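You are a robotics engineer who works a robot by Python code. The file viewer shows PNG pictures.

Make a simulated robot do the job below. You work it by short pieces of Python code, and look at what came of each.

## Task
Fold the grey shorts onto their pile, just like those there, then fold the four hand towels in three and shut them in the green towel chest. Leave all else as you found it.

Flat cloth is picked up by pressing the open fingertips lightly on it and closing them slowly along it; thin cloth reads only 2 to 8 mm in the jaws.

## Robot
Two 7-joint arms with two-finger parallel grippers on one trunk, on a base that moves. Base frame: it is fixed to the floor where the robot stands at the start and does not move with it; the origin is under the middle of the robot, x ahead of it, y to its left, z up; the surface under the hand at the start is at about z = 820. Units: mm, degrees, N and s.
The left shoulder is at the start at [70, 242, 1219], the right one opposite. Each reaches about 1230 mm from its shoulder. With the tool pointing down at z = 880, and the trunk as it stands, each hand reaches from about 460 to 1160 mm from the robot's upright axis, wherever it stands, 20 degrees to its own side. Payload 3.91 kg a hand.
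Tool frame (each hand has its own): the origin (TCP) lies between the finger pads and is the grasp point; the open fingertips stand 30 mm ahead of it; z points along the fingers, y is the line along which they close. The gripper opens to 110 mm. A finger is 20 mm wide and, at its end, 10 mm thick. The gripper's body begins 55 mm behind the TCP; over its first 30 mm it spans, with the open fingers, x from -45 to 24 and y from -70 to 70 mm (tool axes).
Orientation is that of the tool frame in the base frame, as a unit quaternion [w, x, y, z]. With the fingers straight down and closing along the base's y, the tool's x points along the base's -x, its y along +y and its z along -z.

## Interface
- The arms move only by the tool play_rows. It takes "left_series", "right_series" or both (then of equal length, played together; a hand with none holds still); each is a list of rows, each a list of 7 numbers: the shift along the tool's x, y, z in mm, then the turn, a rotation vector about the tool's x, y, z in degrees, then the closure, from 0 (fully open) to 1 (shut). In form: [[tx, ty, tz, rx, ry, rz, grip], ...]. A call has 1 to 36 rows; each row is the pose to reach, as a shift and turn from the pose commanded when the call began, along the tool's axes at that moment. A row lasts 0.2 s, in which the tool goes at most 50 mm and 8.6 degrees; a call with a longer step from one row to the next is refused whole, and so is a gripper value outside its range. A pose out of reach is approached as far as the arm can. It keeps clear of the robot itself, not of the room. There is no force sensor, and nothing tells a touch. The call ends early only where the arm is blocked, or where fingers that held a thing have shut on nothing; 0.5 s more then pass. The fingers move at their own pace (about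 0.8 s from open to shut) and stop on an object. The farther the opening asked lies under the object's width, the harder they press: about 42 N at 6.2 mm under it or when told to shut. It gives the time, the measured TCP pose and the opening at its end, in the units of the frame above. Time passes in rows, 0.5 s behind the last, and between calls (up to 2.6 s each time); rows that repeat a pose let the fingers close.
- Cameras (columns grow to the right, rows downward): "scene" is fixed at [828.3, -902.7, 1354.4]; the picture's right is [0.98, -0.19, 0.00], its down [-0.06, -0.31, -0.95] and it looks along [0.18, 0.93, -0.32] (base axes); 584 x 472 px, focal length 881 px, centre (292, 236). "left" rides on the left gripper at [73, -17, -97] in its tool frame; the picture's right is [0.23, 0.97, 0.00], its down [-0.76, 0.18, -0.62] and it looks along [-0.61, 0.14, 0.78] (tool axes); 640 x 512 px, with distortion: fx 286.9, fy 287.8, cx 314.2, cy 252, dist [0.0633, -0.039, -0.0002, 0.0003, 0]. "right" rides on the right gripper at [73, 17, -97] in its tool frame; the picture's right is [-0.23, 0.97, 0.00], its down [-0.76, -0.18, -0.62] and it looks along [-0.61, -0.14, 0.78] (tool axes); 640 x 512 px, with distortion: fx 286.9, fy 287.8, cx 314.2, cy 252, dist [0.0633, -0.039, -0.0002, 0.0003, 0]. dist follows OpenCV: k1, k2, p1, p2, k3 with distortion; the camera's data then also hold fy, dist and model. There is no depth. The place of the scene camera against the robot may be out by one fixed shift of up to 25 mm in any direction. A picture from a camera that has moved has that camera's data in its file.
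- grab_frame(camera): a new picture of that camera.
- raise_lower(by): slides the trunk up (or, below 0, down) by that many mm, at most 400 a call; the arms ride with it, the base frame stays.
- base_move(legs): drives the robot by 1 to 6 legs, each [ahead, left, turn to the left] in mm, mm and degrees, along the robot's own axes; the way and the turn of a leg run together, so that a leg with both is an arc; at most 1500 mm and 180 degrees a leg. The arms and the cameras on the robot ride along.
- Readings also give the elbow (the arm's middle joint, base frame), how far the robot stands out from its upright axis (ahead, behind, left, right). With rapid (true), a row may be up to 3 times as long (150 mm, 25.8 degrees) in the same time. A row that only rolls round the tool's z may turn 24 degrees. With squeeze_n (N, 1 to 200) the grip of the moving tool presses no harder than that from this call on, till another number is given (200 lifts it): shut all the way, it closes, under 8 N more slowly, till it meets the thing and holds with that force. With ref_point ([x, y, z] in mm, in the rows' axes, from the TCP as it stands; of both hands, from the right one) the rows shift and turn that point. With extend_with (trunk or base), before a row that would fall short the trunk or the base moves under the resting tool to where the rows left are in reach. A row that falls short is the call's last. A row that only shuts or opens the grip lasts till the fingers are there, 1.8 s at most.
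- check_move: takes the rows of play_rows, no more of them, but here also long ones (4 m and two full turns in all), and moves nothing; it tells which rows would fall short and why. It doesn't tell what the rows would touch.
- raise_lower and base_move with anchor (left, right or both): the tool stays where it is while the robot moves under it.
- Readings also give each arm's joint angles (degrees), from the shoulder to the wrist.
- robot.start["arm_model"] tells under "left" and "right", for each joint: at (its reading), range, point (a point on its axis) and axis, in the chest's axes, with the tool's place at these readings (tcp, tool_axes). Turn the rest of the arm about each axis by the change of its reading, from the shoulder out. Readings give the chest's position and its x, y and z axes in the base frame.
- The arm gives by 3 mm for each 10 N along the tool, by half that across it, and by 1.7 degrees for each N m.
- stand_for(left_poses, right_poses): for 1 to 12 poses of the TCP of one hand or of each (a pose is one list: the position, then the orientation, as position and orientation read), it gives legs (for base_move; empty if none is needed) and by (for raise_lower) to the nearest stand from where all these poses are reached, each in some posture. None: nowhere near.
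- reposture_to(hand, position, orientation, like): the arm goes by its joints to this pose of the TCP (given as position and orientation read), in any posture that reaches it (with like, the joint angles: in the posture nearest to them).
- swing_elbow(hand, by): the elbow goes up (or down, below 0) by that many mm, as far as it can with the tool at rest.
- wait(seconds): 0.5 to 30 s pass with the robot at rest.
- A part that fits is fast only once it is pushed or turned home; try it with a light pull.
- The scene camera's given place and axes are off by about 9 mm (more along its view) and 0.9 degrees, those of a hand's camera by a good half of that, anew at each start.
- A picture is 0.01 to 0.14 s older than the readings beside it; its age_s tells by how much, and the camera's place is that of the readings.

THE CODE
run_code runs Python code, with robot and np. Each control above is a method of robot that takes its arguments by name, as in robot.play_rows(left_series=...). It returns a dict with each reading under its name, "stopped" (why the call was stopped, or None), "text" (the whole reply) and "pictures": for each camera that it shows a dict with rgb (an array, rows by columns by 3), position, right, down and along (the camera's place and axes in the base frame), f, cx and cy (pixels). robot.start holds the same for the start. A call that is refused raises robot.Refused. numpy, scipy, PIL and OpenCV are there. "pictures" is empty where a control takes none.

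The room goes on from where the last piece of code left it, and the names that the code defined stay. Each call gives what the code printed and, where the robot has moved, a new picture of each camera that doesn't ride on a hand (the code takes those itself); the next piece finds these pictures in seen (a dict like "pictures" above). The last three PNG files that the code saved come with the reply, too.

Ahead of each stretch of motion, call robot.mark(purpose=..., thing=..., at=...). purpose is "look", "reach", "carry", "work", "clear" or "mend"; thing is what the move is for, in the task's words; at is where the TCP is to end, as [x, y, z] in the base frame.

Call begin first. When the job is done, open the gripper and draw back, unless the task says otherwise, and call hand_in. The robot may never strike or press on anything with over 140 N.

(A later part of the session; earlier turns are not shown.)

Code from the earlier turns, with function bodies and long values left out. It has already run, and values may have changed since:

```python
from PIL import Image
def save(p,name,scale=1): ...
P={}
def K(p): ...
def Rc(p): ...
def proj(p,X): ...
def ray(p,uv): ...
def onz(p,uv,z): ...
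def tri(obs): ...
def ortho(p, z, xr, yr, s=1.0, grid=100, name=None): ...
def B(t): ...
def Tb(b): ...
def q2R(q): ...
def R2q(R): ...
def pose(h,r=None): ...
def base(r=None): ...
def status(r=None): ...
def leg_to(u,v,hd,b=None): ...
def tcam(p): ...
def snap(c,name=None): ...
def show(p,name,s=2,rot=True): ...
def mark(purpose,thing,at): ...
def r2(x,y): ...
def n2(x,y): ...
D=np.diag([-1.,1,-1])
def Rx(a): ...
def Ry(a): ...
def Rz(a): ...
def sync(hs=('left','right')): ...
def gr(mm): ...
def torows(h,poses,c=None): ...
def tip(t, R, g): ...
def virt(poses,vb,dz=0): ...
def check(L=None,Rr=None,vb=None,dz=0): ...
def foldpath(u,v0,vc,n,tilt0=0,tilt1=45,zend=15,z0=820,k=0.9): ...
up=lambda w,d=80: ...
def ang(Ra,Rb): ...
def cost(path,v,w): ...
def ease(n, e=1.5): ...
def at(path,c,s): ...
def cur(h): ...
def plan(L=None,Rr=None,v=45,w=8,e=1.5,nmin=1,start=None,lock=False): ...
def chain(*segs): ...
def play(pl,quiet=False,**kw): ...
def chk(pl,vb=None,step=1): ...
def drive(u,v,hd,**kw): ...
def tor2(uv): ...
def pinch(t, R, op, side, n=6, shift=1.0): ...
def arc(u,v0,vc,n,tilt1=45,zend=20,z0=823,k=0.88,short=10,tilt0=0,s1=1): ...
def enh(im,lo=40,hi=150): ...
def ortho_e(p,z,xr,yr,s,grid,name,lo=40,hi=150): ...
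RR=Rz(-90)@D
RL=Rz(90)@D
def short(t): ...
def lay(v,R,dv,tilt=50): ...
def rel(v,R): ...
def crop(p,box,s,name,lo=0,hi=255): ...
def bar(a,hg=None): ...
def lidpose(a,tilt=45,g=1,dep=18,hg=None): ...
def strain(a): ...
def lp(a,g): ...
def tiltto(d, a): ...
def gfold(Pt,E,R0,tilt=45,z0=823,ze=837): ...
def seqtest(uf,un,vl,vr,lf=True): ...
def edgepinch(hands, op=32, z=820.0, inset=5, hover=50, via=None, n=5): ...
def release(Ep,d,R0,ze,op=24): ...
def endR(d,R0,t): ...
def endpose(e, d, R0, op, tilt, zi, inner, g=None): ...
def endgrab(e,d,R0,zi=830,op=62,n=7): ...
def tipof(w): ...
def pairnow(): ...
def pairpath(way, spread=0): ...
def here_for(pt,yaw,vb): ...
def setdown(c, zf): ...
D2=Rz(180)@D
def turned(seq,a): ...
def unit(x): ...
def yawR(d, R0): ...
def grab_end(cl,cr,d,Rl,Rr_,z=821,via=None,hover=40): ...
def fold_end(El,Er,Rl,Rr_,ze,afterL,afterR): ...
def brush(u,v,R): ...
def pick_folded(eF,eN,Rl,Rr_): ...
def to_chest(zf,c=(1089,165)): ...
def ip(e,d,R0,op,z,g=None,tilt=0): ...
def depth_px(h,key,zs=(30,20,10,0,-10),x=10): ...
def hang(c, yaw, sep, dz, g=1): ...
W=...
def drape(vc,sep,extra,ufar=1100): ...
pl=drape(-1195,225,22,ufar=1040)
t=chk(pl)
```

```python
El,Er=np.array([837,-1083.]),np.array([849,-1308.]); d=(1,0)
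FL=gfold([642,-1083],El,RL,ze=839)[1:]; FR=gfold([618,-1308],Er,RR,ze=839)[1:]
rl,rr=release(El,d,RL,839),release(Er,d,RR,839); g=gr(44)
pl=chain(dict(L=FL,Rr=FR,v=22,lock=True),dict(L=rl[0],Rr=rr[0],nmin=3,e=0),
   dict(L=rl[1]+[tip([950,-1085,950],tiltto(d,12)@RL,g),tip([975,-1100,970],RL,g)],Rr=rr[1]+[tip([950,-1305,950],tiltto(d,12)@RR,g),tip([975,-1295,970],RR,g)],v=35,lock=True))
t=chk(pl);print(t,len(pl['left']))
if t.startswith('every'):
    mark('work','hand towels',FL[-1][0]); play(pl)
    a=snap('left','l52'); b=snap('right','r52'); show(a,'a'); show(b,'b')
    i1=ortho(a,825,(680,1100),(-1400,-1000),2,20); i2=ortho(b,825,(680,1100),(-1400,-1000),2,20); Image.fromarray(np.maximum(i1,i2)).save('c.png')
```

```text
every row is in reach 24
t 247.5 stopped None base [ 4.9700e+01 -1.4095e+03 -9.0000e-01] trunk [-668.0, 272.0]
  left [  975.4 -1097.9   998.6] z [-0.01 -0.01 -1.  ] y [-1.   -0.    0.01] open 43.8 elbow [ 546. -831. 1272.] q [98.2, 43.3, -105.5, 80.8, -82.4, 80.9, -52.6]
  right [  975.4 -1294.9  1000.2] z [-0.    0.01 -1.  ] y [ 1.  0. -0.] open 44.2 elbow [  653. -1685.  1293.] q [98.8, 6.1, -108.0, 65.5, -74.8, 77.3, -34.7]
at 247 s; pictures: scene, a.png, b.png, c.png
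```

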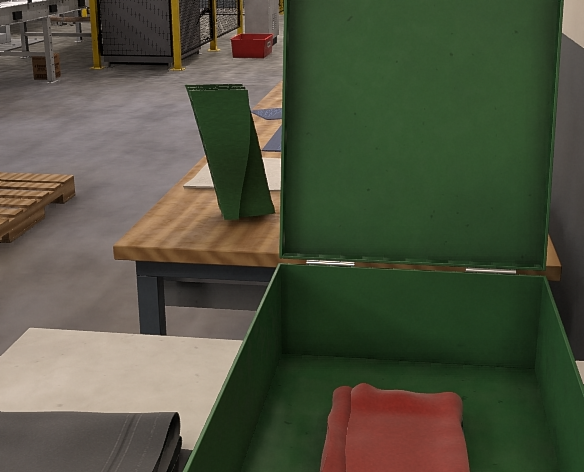

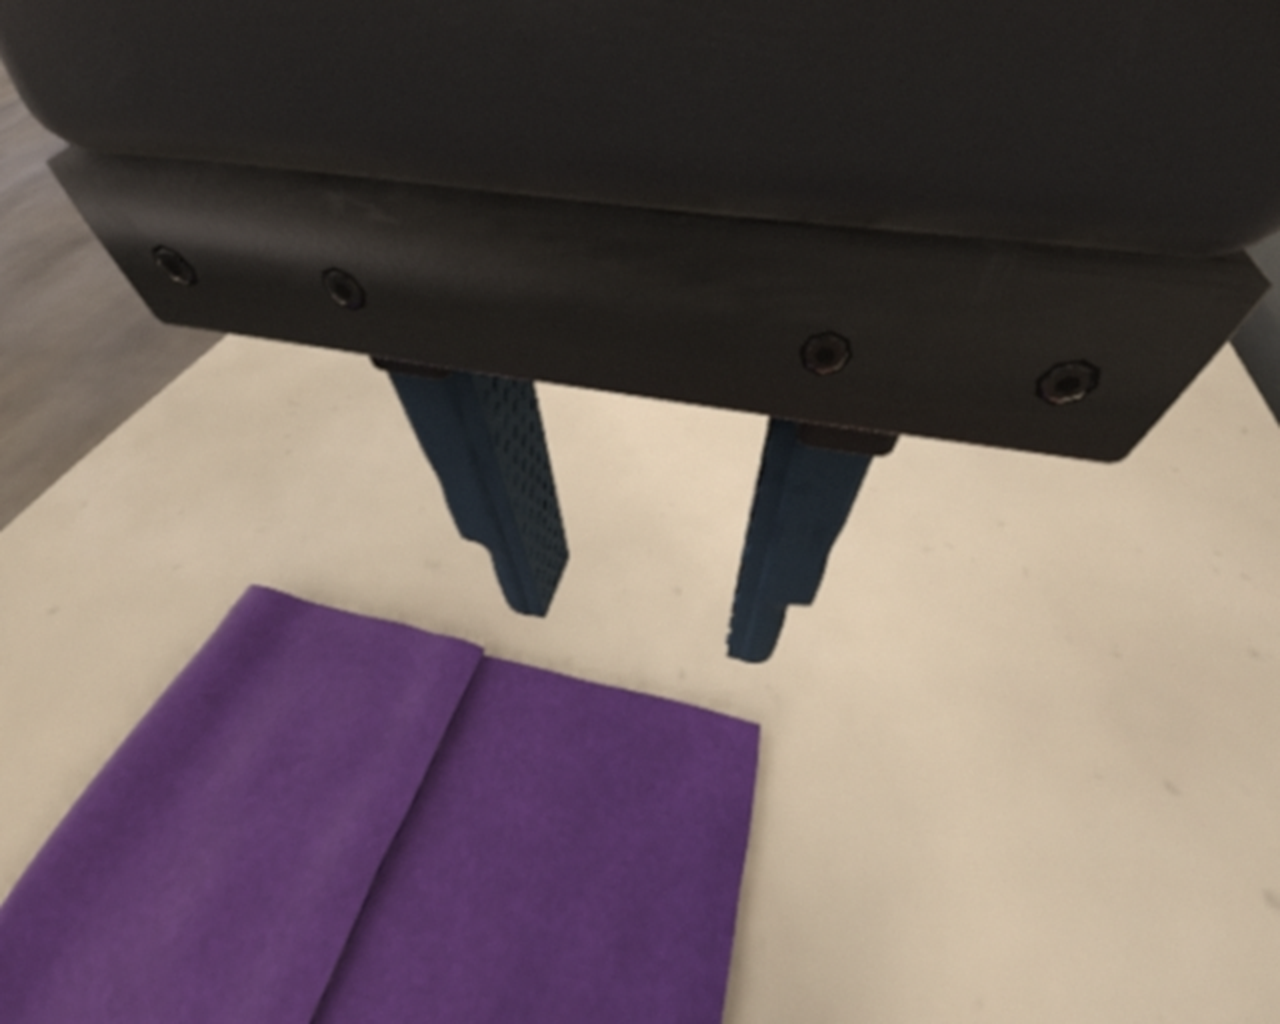

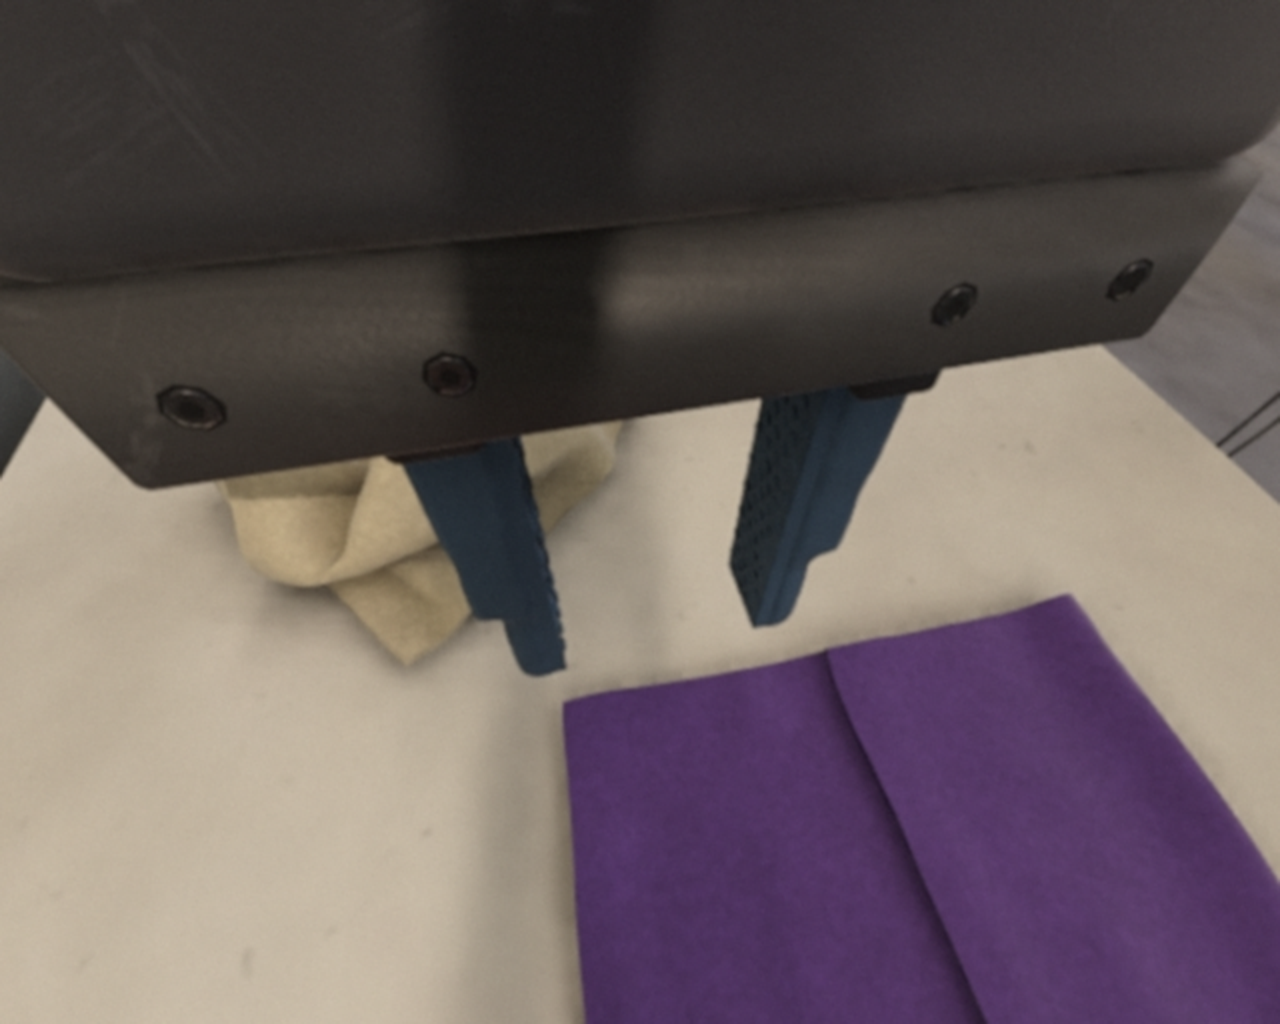

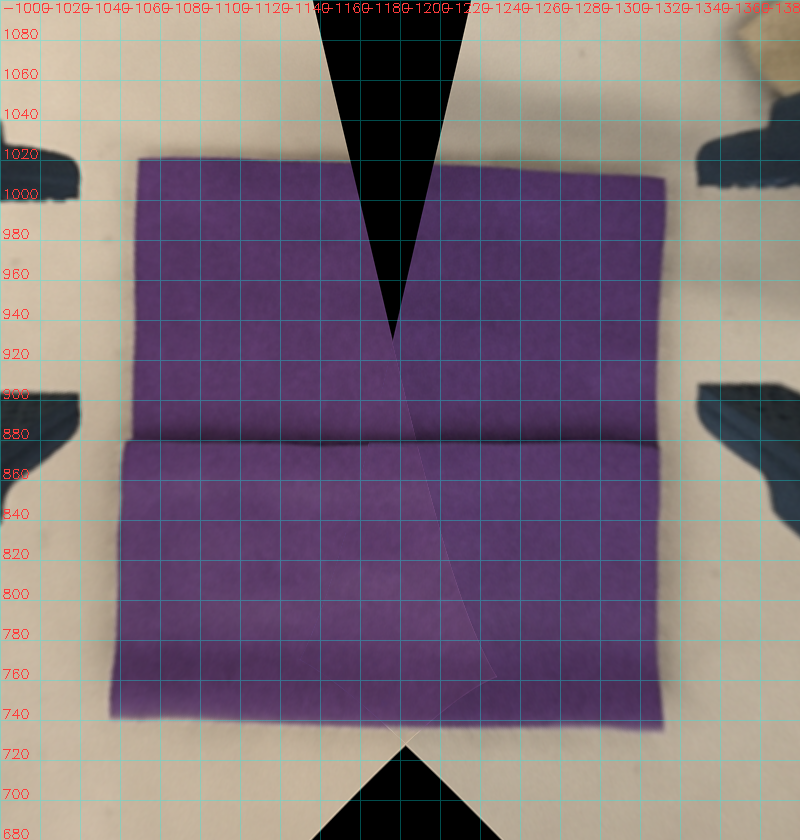

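```python
d=unit([-1,0.025]); Rl,Rr_=yawR(d,RL),yawR(d,RR)
E,ok=grab_end((1021,-1068),(1011,-1333),d,Rl,Rr_)
if ok:
    g=gr(62)
    El,Er=E['left']+unit([-1,.03])*175,E['right']+unit([-1,.015])*160
    fold_end(El,Er,Rl,Rr_,843,[tip([755,-1080,950],tiltto(d,12)@Rz(105)@D,g),tip([800,-1080,1000],Rz(135)@D,g)],[tip([755,-1310,950],tiltto(d,12)@Rz(-75)@D,g),tip([800,-1305,1000],Rz(-45)@D,g)])
a=snap('left','l53'); b=snap('right','r53'); show(a,'a'); show(b,'b')
i1=ortho(a,832,(680,980),(-1400,-1000),2,20); i2=ortho(b,832,(680,980),(-1400,-1000),2,20); Image.fromarray(np.hstack([i1,i2])).save('c.png')
```

```text
t 250.9 stopped None base [ 4.9700e+01 -1.4095e+03 -9.0000e-01] trunk [-668.0, 272.0]
  left [  976.  -1084.2   854. ] z [ 0. -0. -1.] y [-1.    0.03 -0.  ] open 6.2 elbow [ 555. -840. 1208.] q [89.7, 42.1, -108.2, 77.3, -86.6, 71.1, -55.7]
  right [  967.  -1312.8   853.5] z [ 0.  0. -1.] y [ 1.   -0.02  0.  ] open 6.0 elbow [  658. -1686.  1215.] q [90.8, 6.0, -112.2, 64.6, -79.9, 69.8, -32.9]
t 257.5 stopped None base [ 4.9700e+01 -1.4095e+03 -9.0000e-01] trunk [-668.0, 272.0]
  left [  800.2 -1080.2  1028.8] z [-0. -0. -1.] y [-0.71 -0.71  0.  ] open 62.6 elbow [ 438. -729. 1277.] q [101.9, 58.9, -104.4, 108.5, -85.9, 83.8, 4.7]
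  right [  799.8 -1305.9  1029.5] z [ 0. -0. -1.] y [0.71 0.71 0.  ] open 62.7 elbow [  628. -1764.  1366.] q [107.1, 14.5, -110.6, 95.7, -75.1, 72.6, -59.7]
at 258 s; pictures: scene, a.png, b.png, c.png
```

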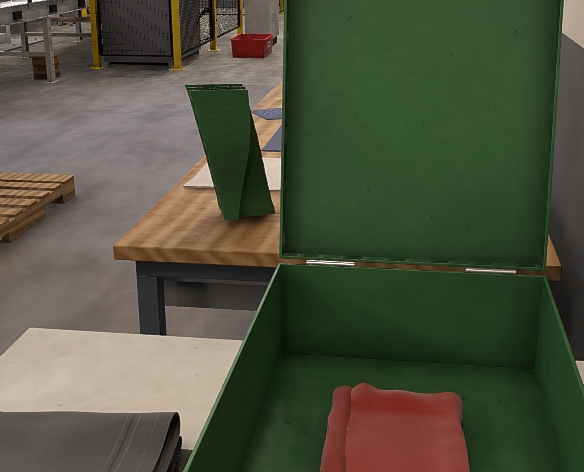

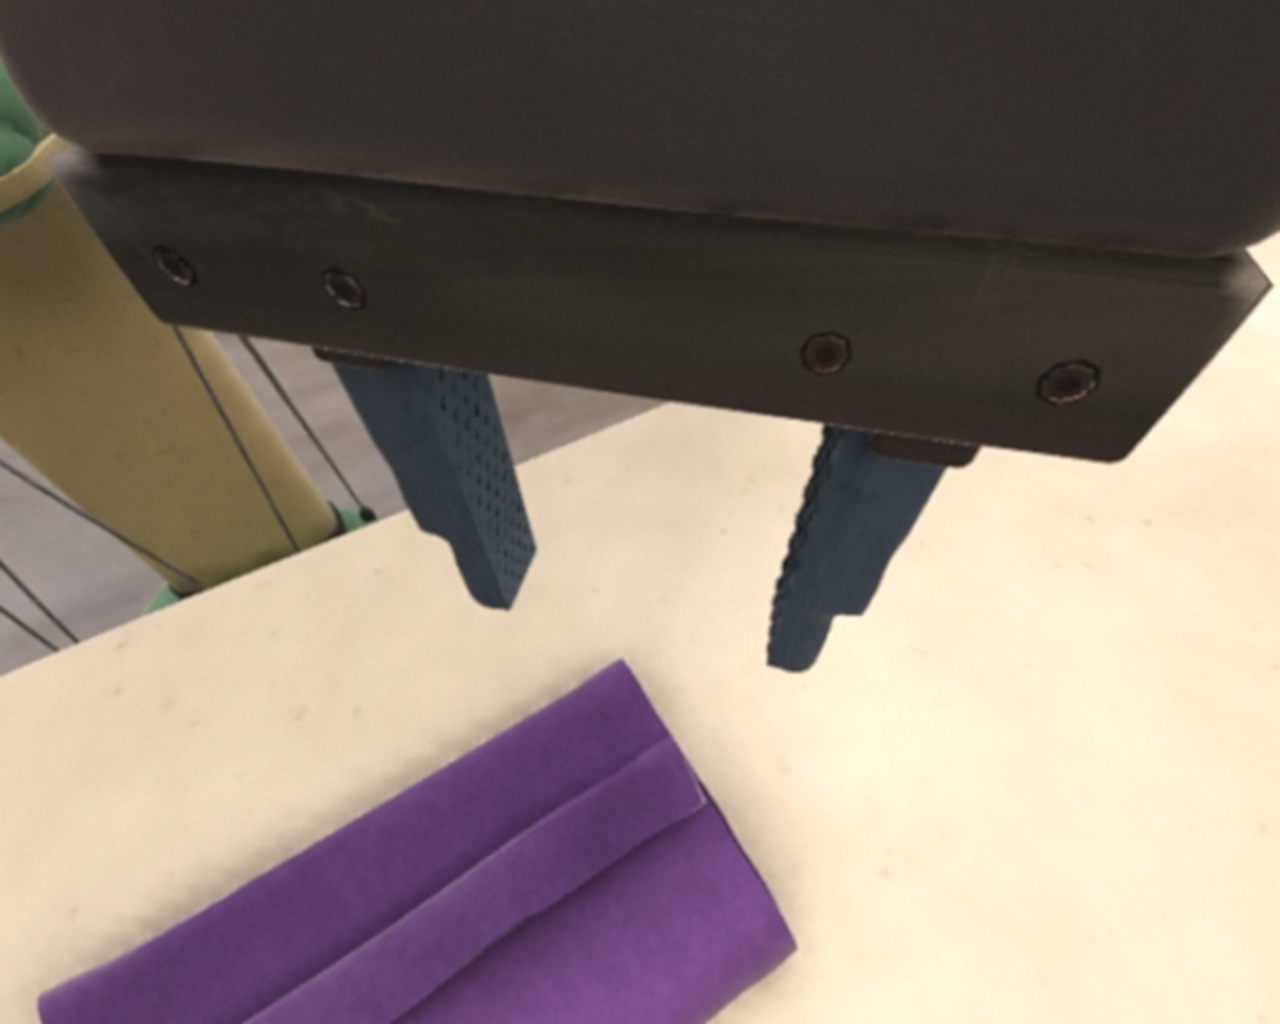

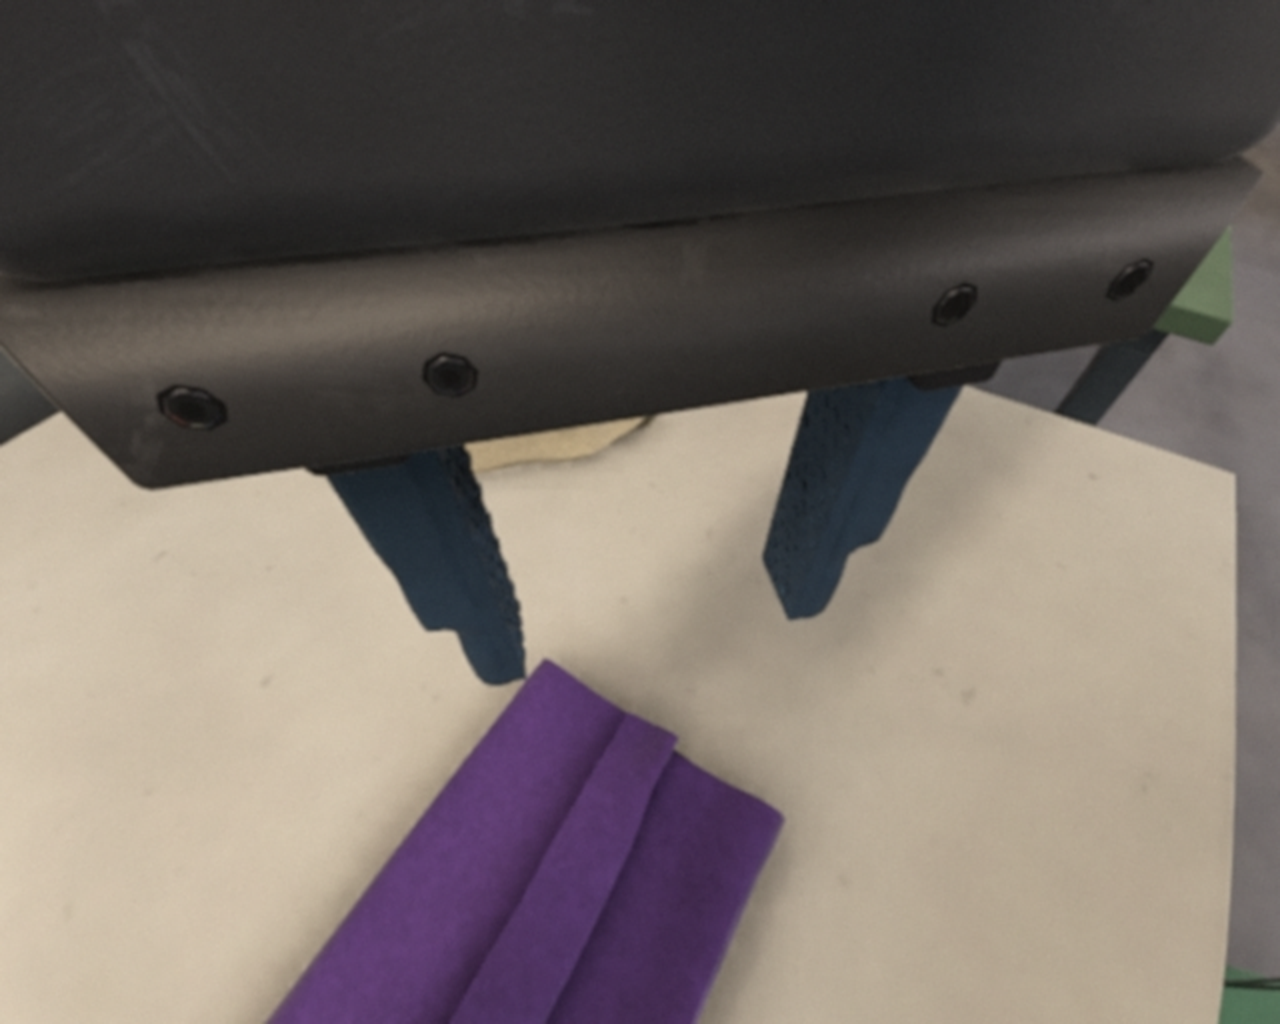

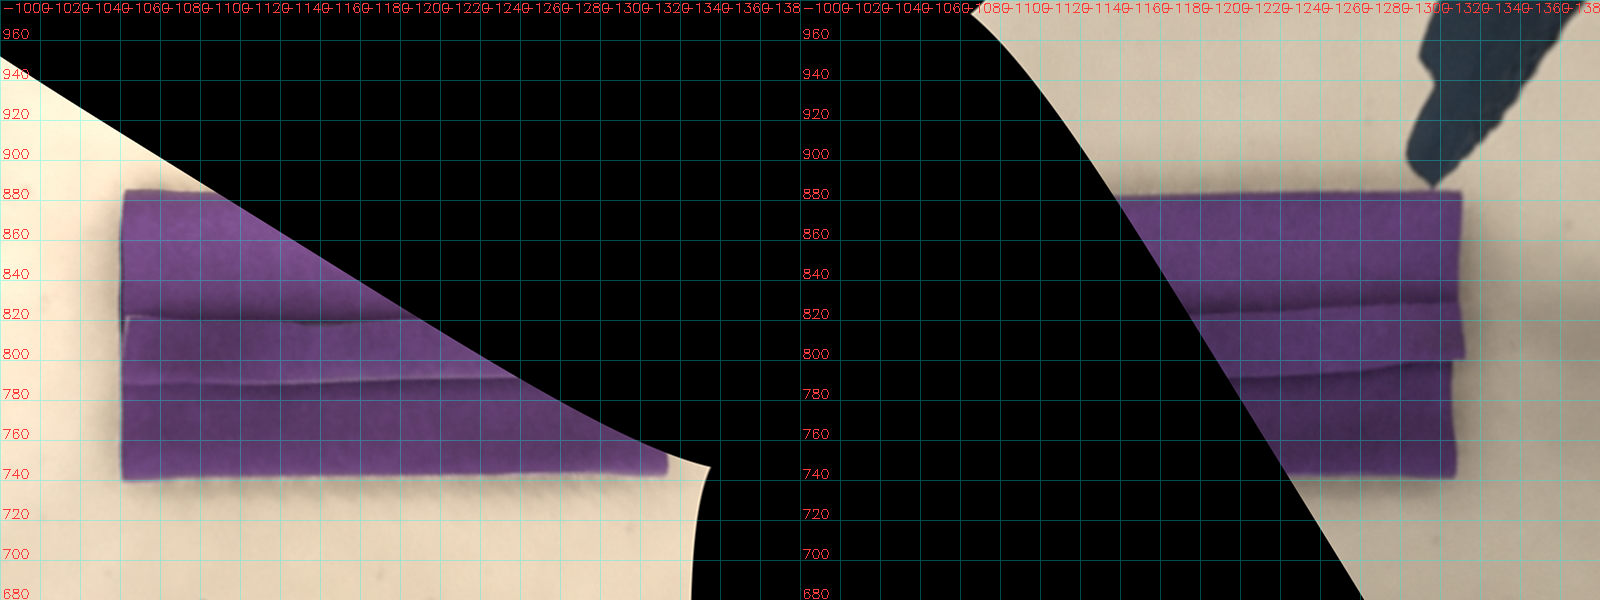

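```python
status()
pl_=snap('left','l60'); pr_=snap('right','r60')
show(P['l60'],'a'); show(P['r60'],'b')
```

```text
t 257.5 stopped None base [ 4.9700e+01 -1.4095e+03 -9.0000e-01] trunk [-668.0, 272.0]
  left [  800.2 -1080.2  1028.8] z [-0. -0. -1.] y [-0.71 -0.71  0.  ] open 62.6 elbow [ 438. -729. 1277.] q [101.9, 58.9, -104.4, 108.5, -85.9, 83.8, 4.7]
  right [  799.8 -1305.9  1029.5] z [ 0. -0. -1.] y [0.71 0.71 0.  ] open 62.7 elbow [  628. -1764.  1366.] q [107.1, 14.5, -110.6, 95.7, -75.1, 72.6, -59.7]
at 258 s; pictures: a.png, b.png
```

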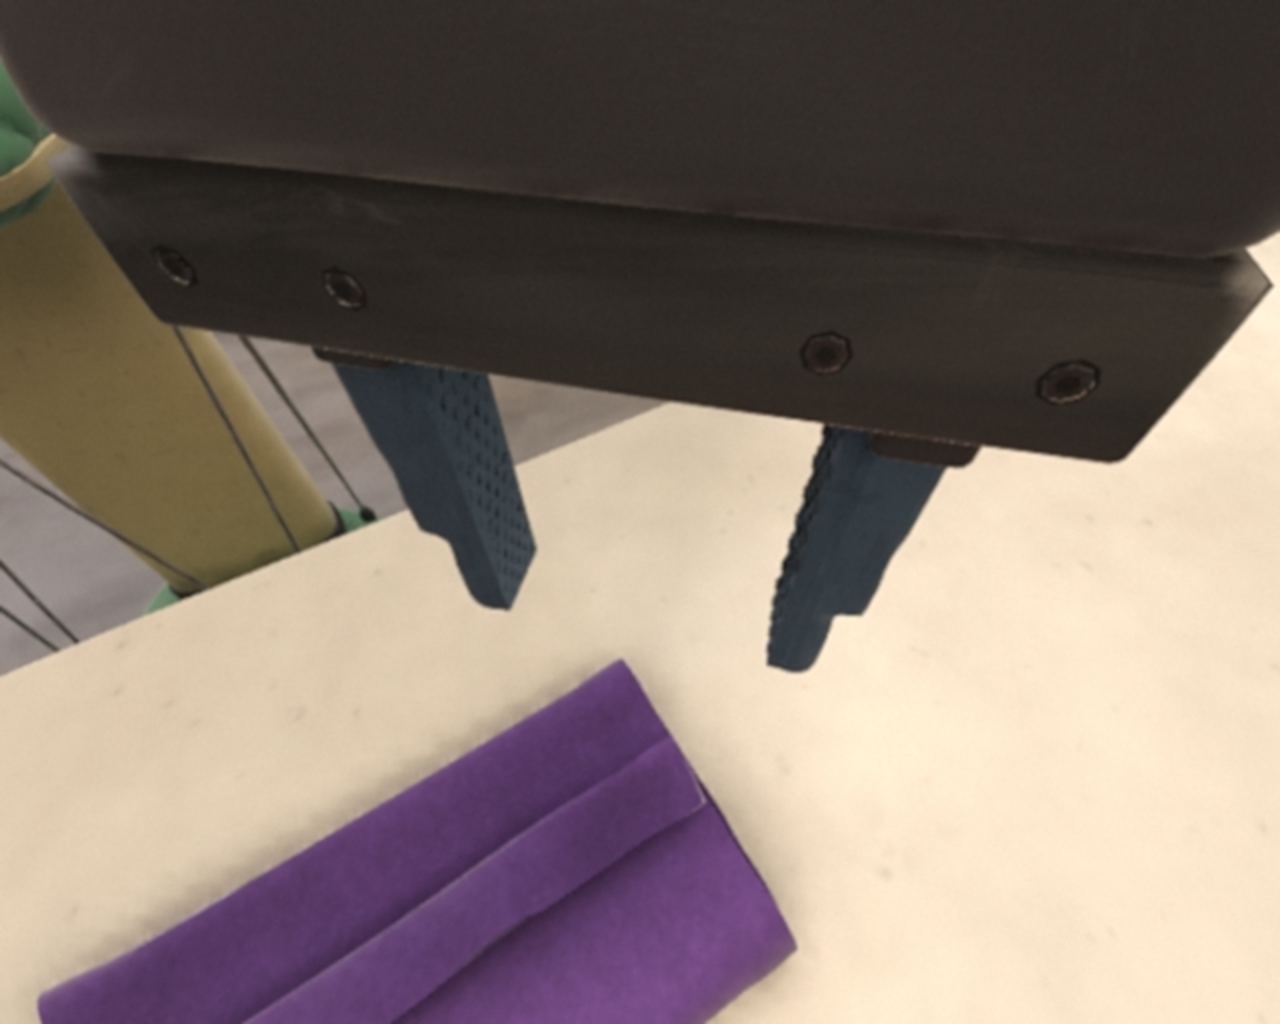

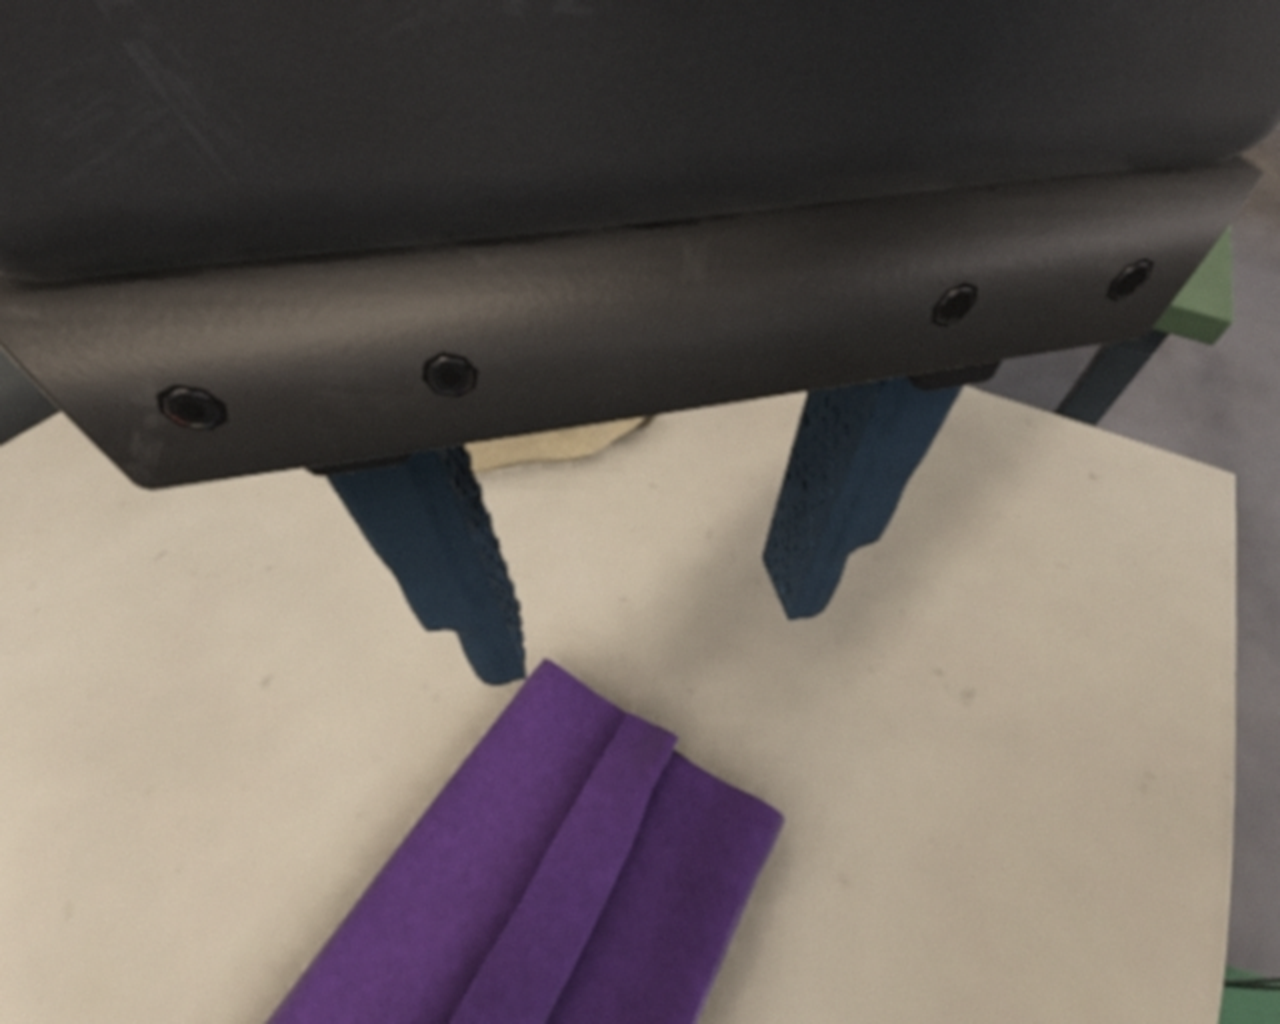

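```python
a=ortho(P['l60'],836,(700,930),(-1380,-1010),s=2.5,grid=50)
b=ortho(P['r60'],836,(700,930),(-1380,-1010),s=2.5,grid=50)
Image.fromarray(np.vstack([a,b])).save('a.png')
```

```text
at 258 s; pictures: a.png
```

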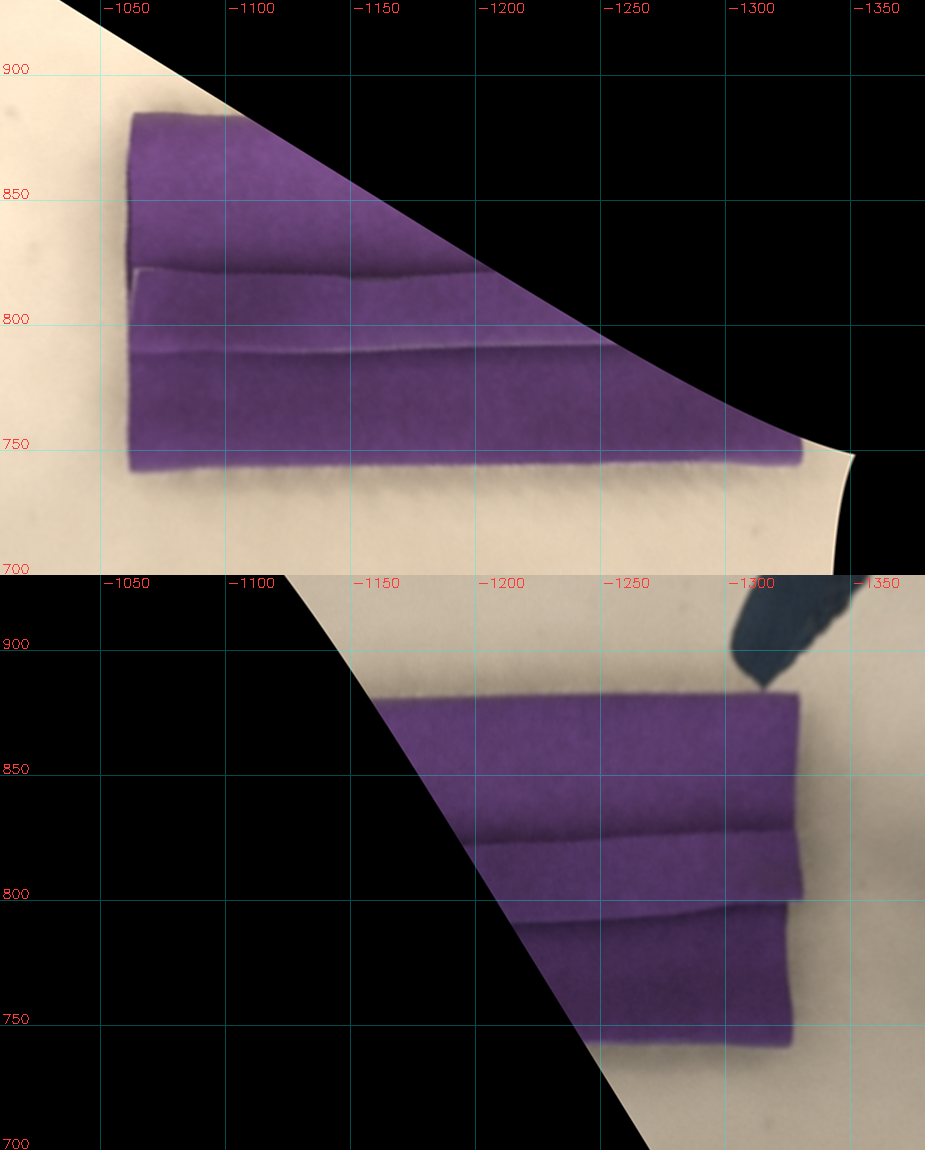

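```python
g=gr(62)
eF=np.array([813,-1061.]); eN=np.array([813,-1329.]); dF=unit(eN-eF)
def br(v,R,du=0): return [tip([858+du,v,880],R,g)],[tip([853+du,v,838],R,g)],[tip([795+du,v,839],R,g),tip([775+du,v,850],R,g)]
a,b=br(-1104,D2),br(-1287,D,4)
pl=chain(dict(L=a[0],Rr=b[0],v=45),dict(L=a[1],Rr=b[1],v=18),dict(L=a[2],Rr=b[2],v=16,lock=True),
         dict(L=[tip([775,-1100,880],D2,g),endpose(eF,dF,D2,62,7.5,890,60)],Rr=[tip([778,-1290,880],D,g),endpose(eN,-dF,D,62,7.5,890,60)],v=30,lock=True))
t=chk(pl); print(t[:200]); assert t.startswith('every')
mark('mend','hand towels',[775,-1104,880]); play(pl)
snap('left','l61'); snap('right','r61')
a=ortho(P['l61'],834,(700,930),(-1380,-1010),s=2.5,grid=50)
b=ortho(P['r61'],834,(700,930),(-1380,-1010),s=2.5,grid=50)
Image.fromarray(np.vstack([a,b])).save('c.png')
show(P['l61'],'a'); show(P['r61'],'b')
```

```text
every row is in reach
t 262.4 stopped None base [ 4.9700e+01 -1.4095e+03 -9.0000e-01] trunk [-668.0, 272.0]
  left [  813.5 -1086.6   915. ] z [-0.   -0.13 -0.99] y [ 0.   -0.99  0.13] open 61.6 elbow [ 446. -732. 1229.] q [92.1, 58.4, -105.2, 104.8, -87.6, 71.1, 46.2]
  right [  813.3 -1304.8   915.2] z [ 0.    0.13 -0.99] y [-0.    0.99  0.13] open 61.7 elbow [  641. -1782.  1268.] q [95.8, 16.5, -109.8, 94.0, -84.0, 63.8, -105.9]
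at 262 s; pictures: scene, c.png, a.png, b.png
```

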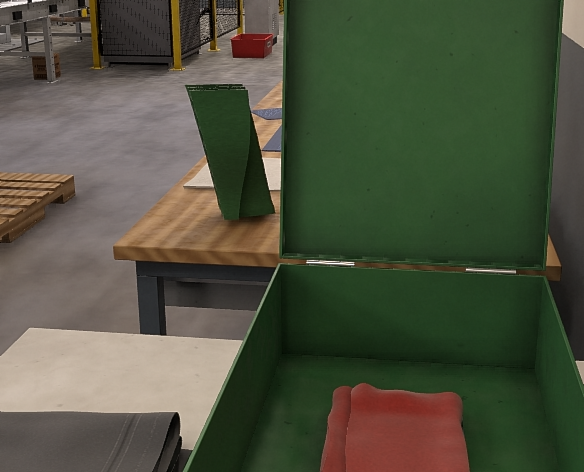

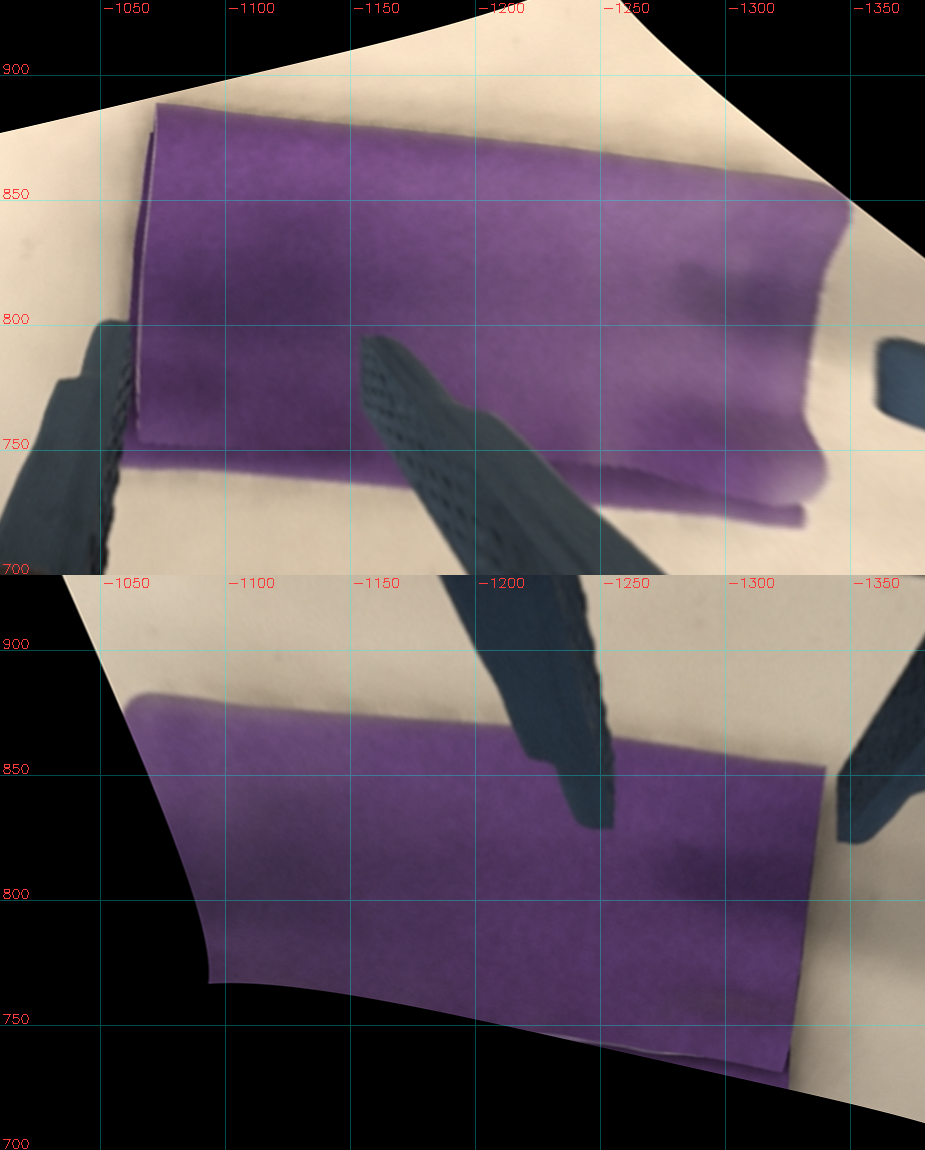

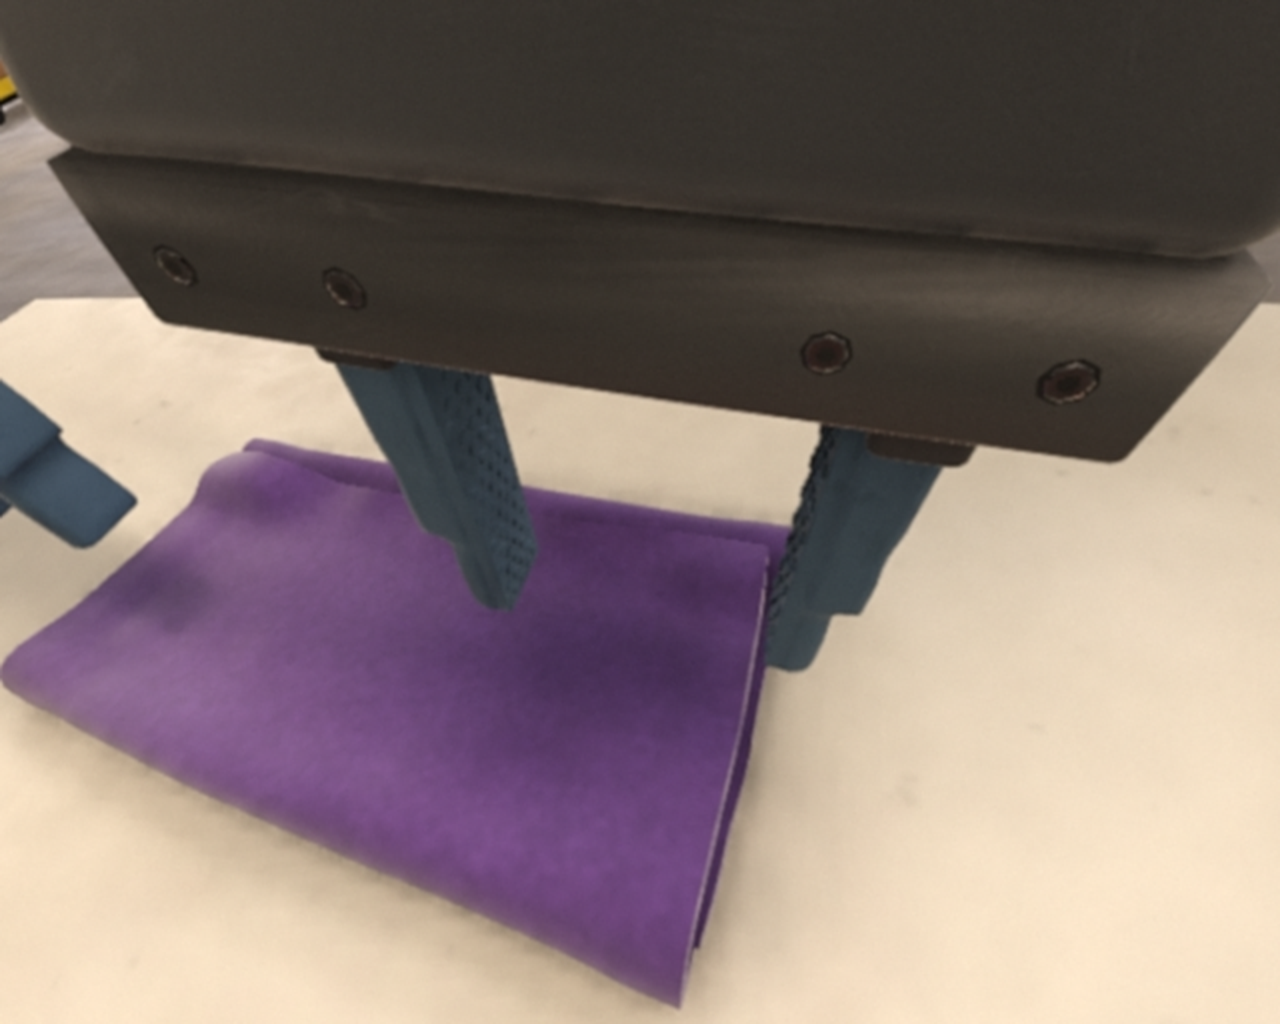

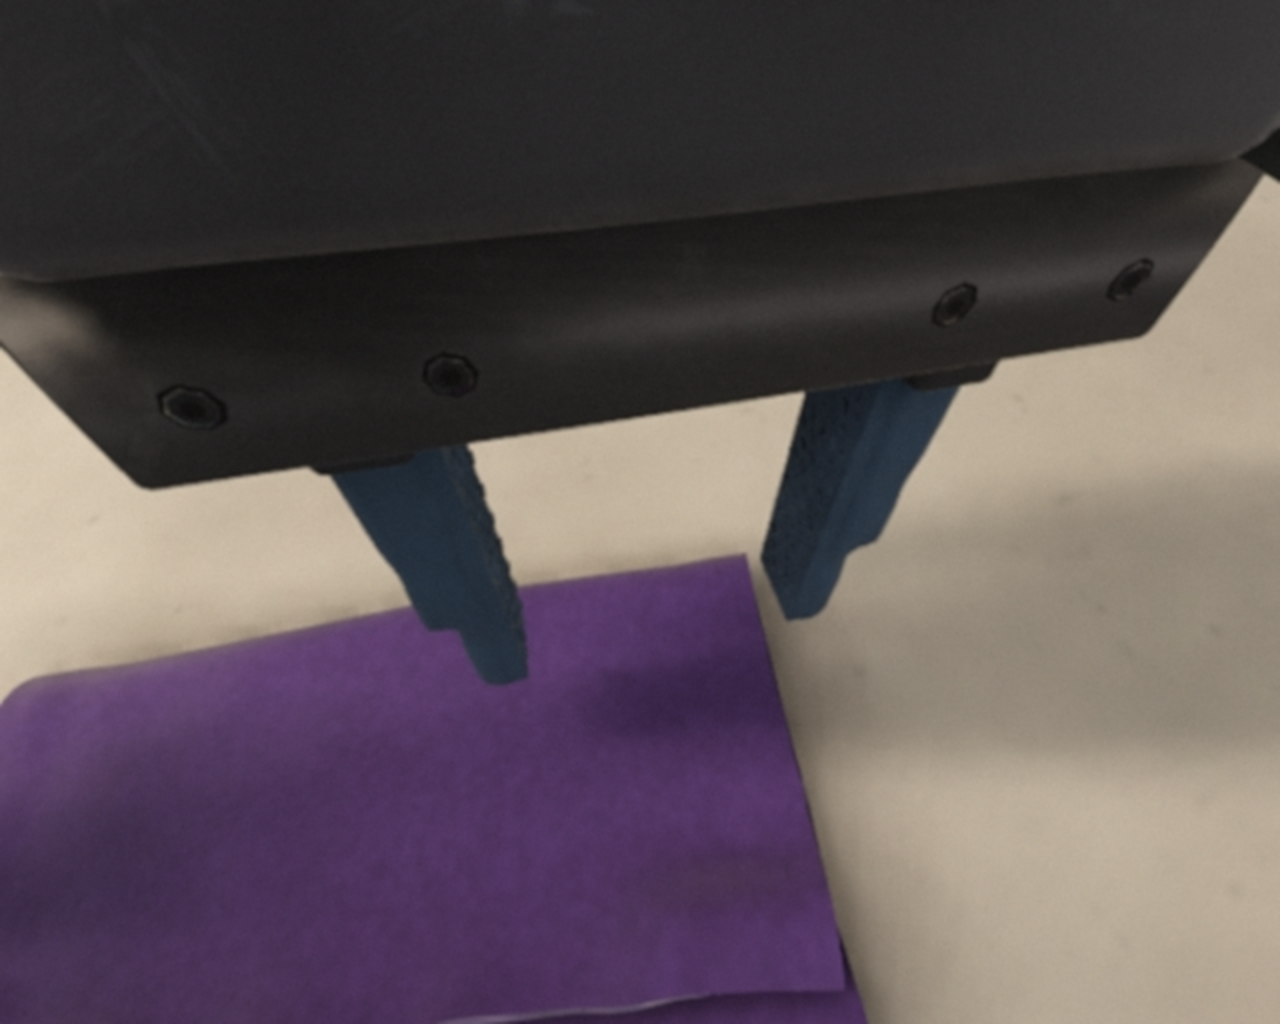

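```python
eF=np.array([814,-1063.5]); eN=np.array([788,-1332.]); dF=unit(eN-eF)
print(np.round(endpose(eF,dF,D2,62,7.5,842,60)[1],2))
r=pick_folded(eF,eN,D2,D)
snap('left','l62'); snap('right','r62'); show(P['l62'],'a'); show(P['r62'],'b')
print(pairnow()[:2])
```

```text
[[ 1.    0.   -0.01]
 [-0.   -0.99 -0.13]
 [-0.01  0.13 -0.99]]
t 266.7 stopped None base [ 4.9700e+01 -1.4095e+03 -9.0000e-01] trunk [-672.0, 268.0]
  left [  808.7 -1107.4   914.2] z [-0.02 -0.28 -0.96] y [ 0.   -0.96  0.28] open 11.9 elbow [ 440. -728. 1214.] q [89.0, 59.2, -101.9, 104.4, -81.0, 67.0, 42.7]
  right [  793.  -1289.3   914.2] z [ 0.02  0.28 -0.96] y [-0.01  0.96  0.28] open 10.2 elbow [  637. -1805.  1247.] q [93.5, 19.0, -107.5, 98.1, -87.1, 56.7, -103.6]
(array([  801.        , -1197.75      ,   886.14037647]), np.float64(85.20643401476893))
at 268 s; pictures: scene, a.png, b.png
```

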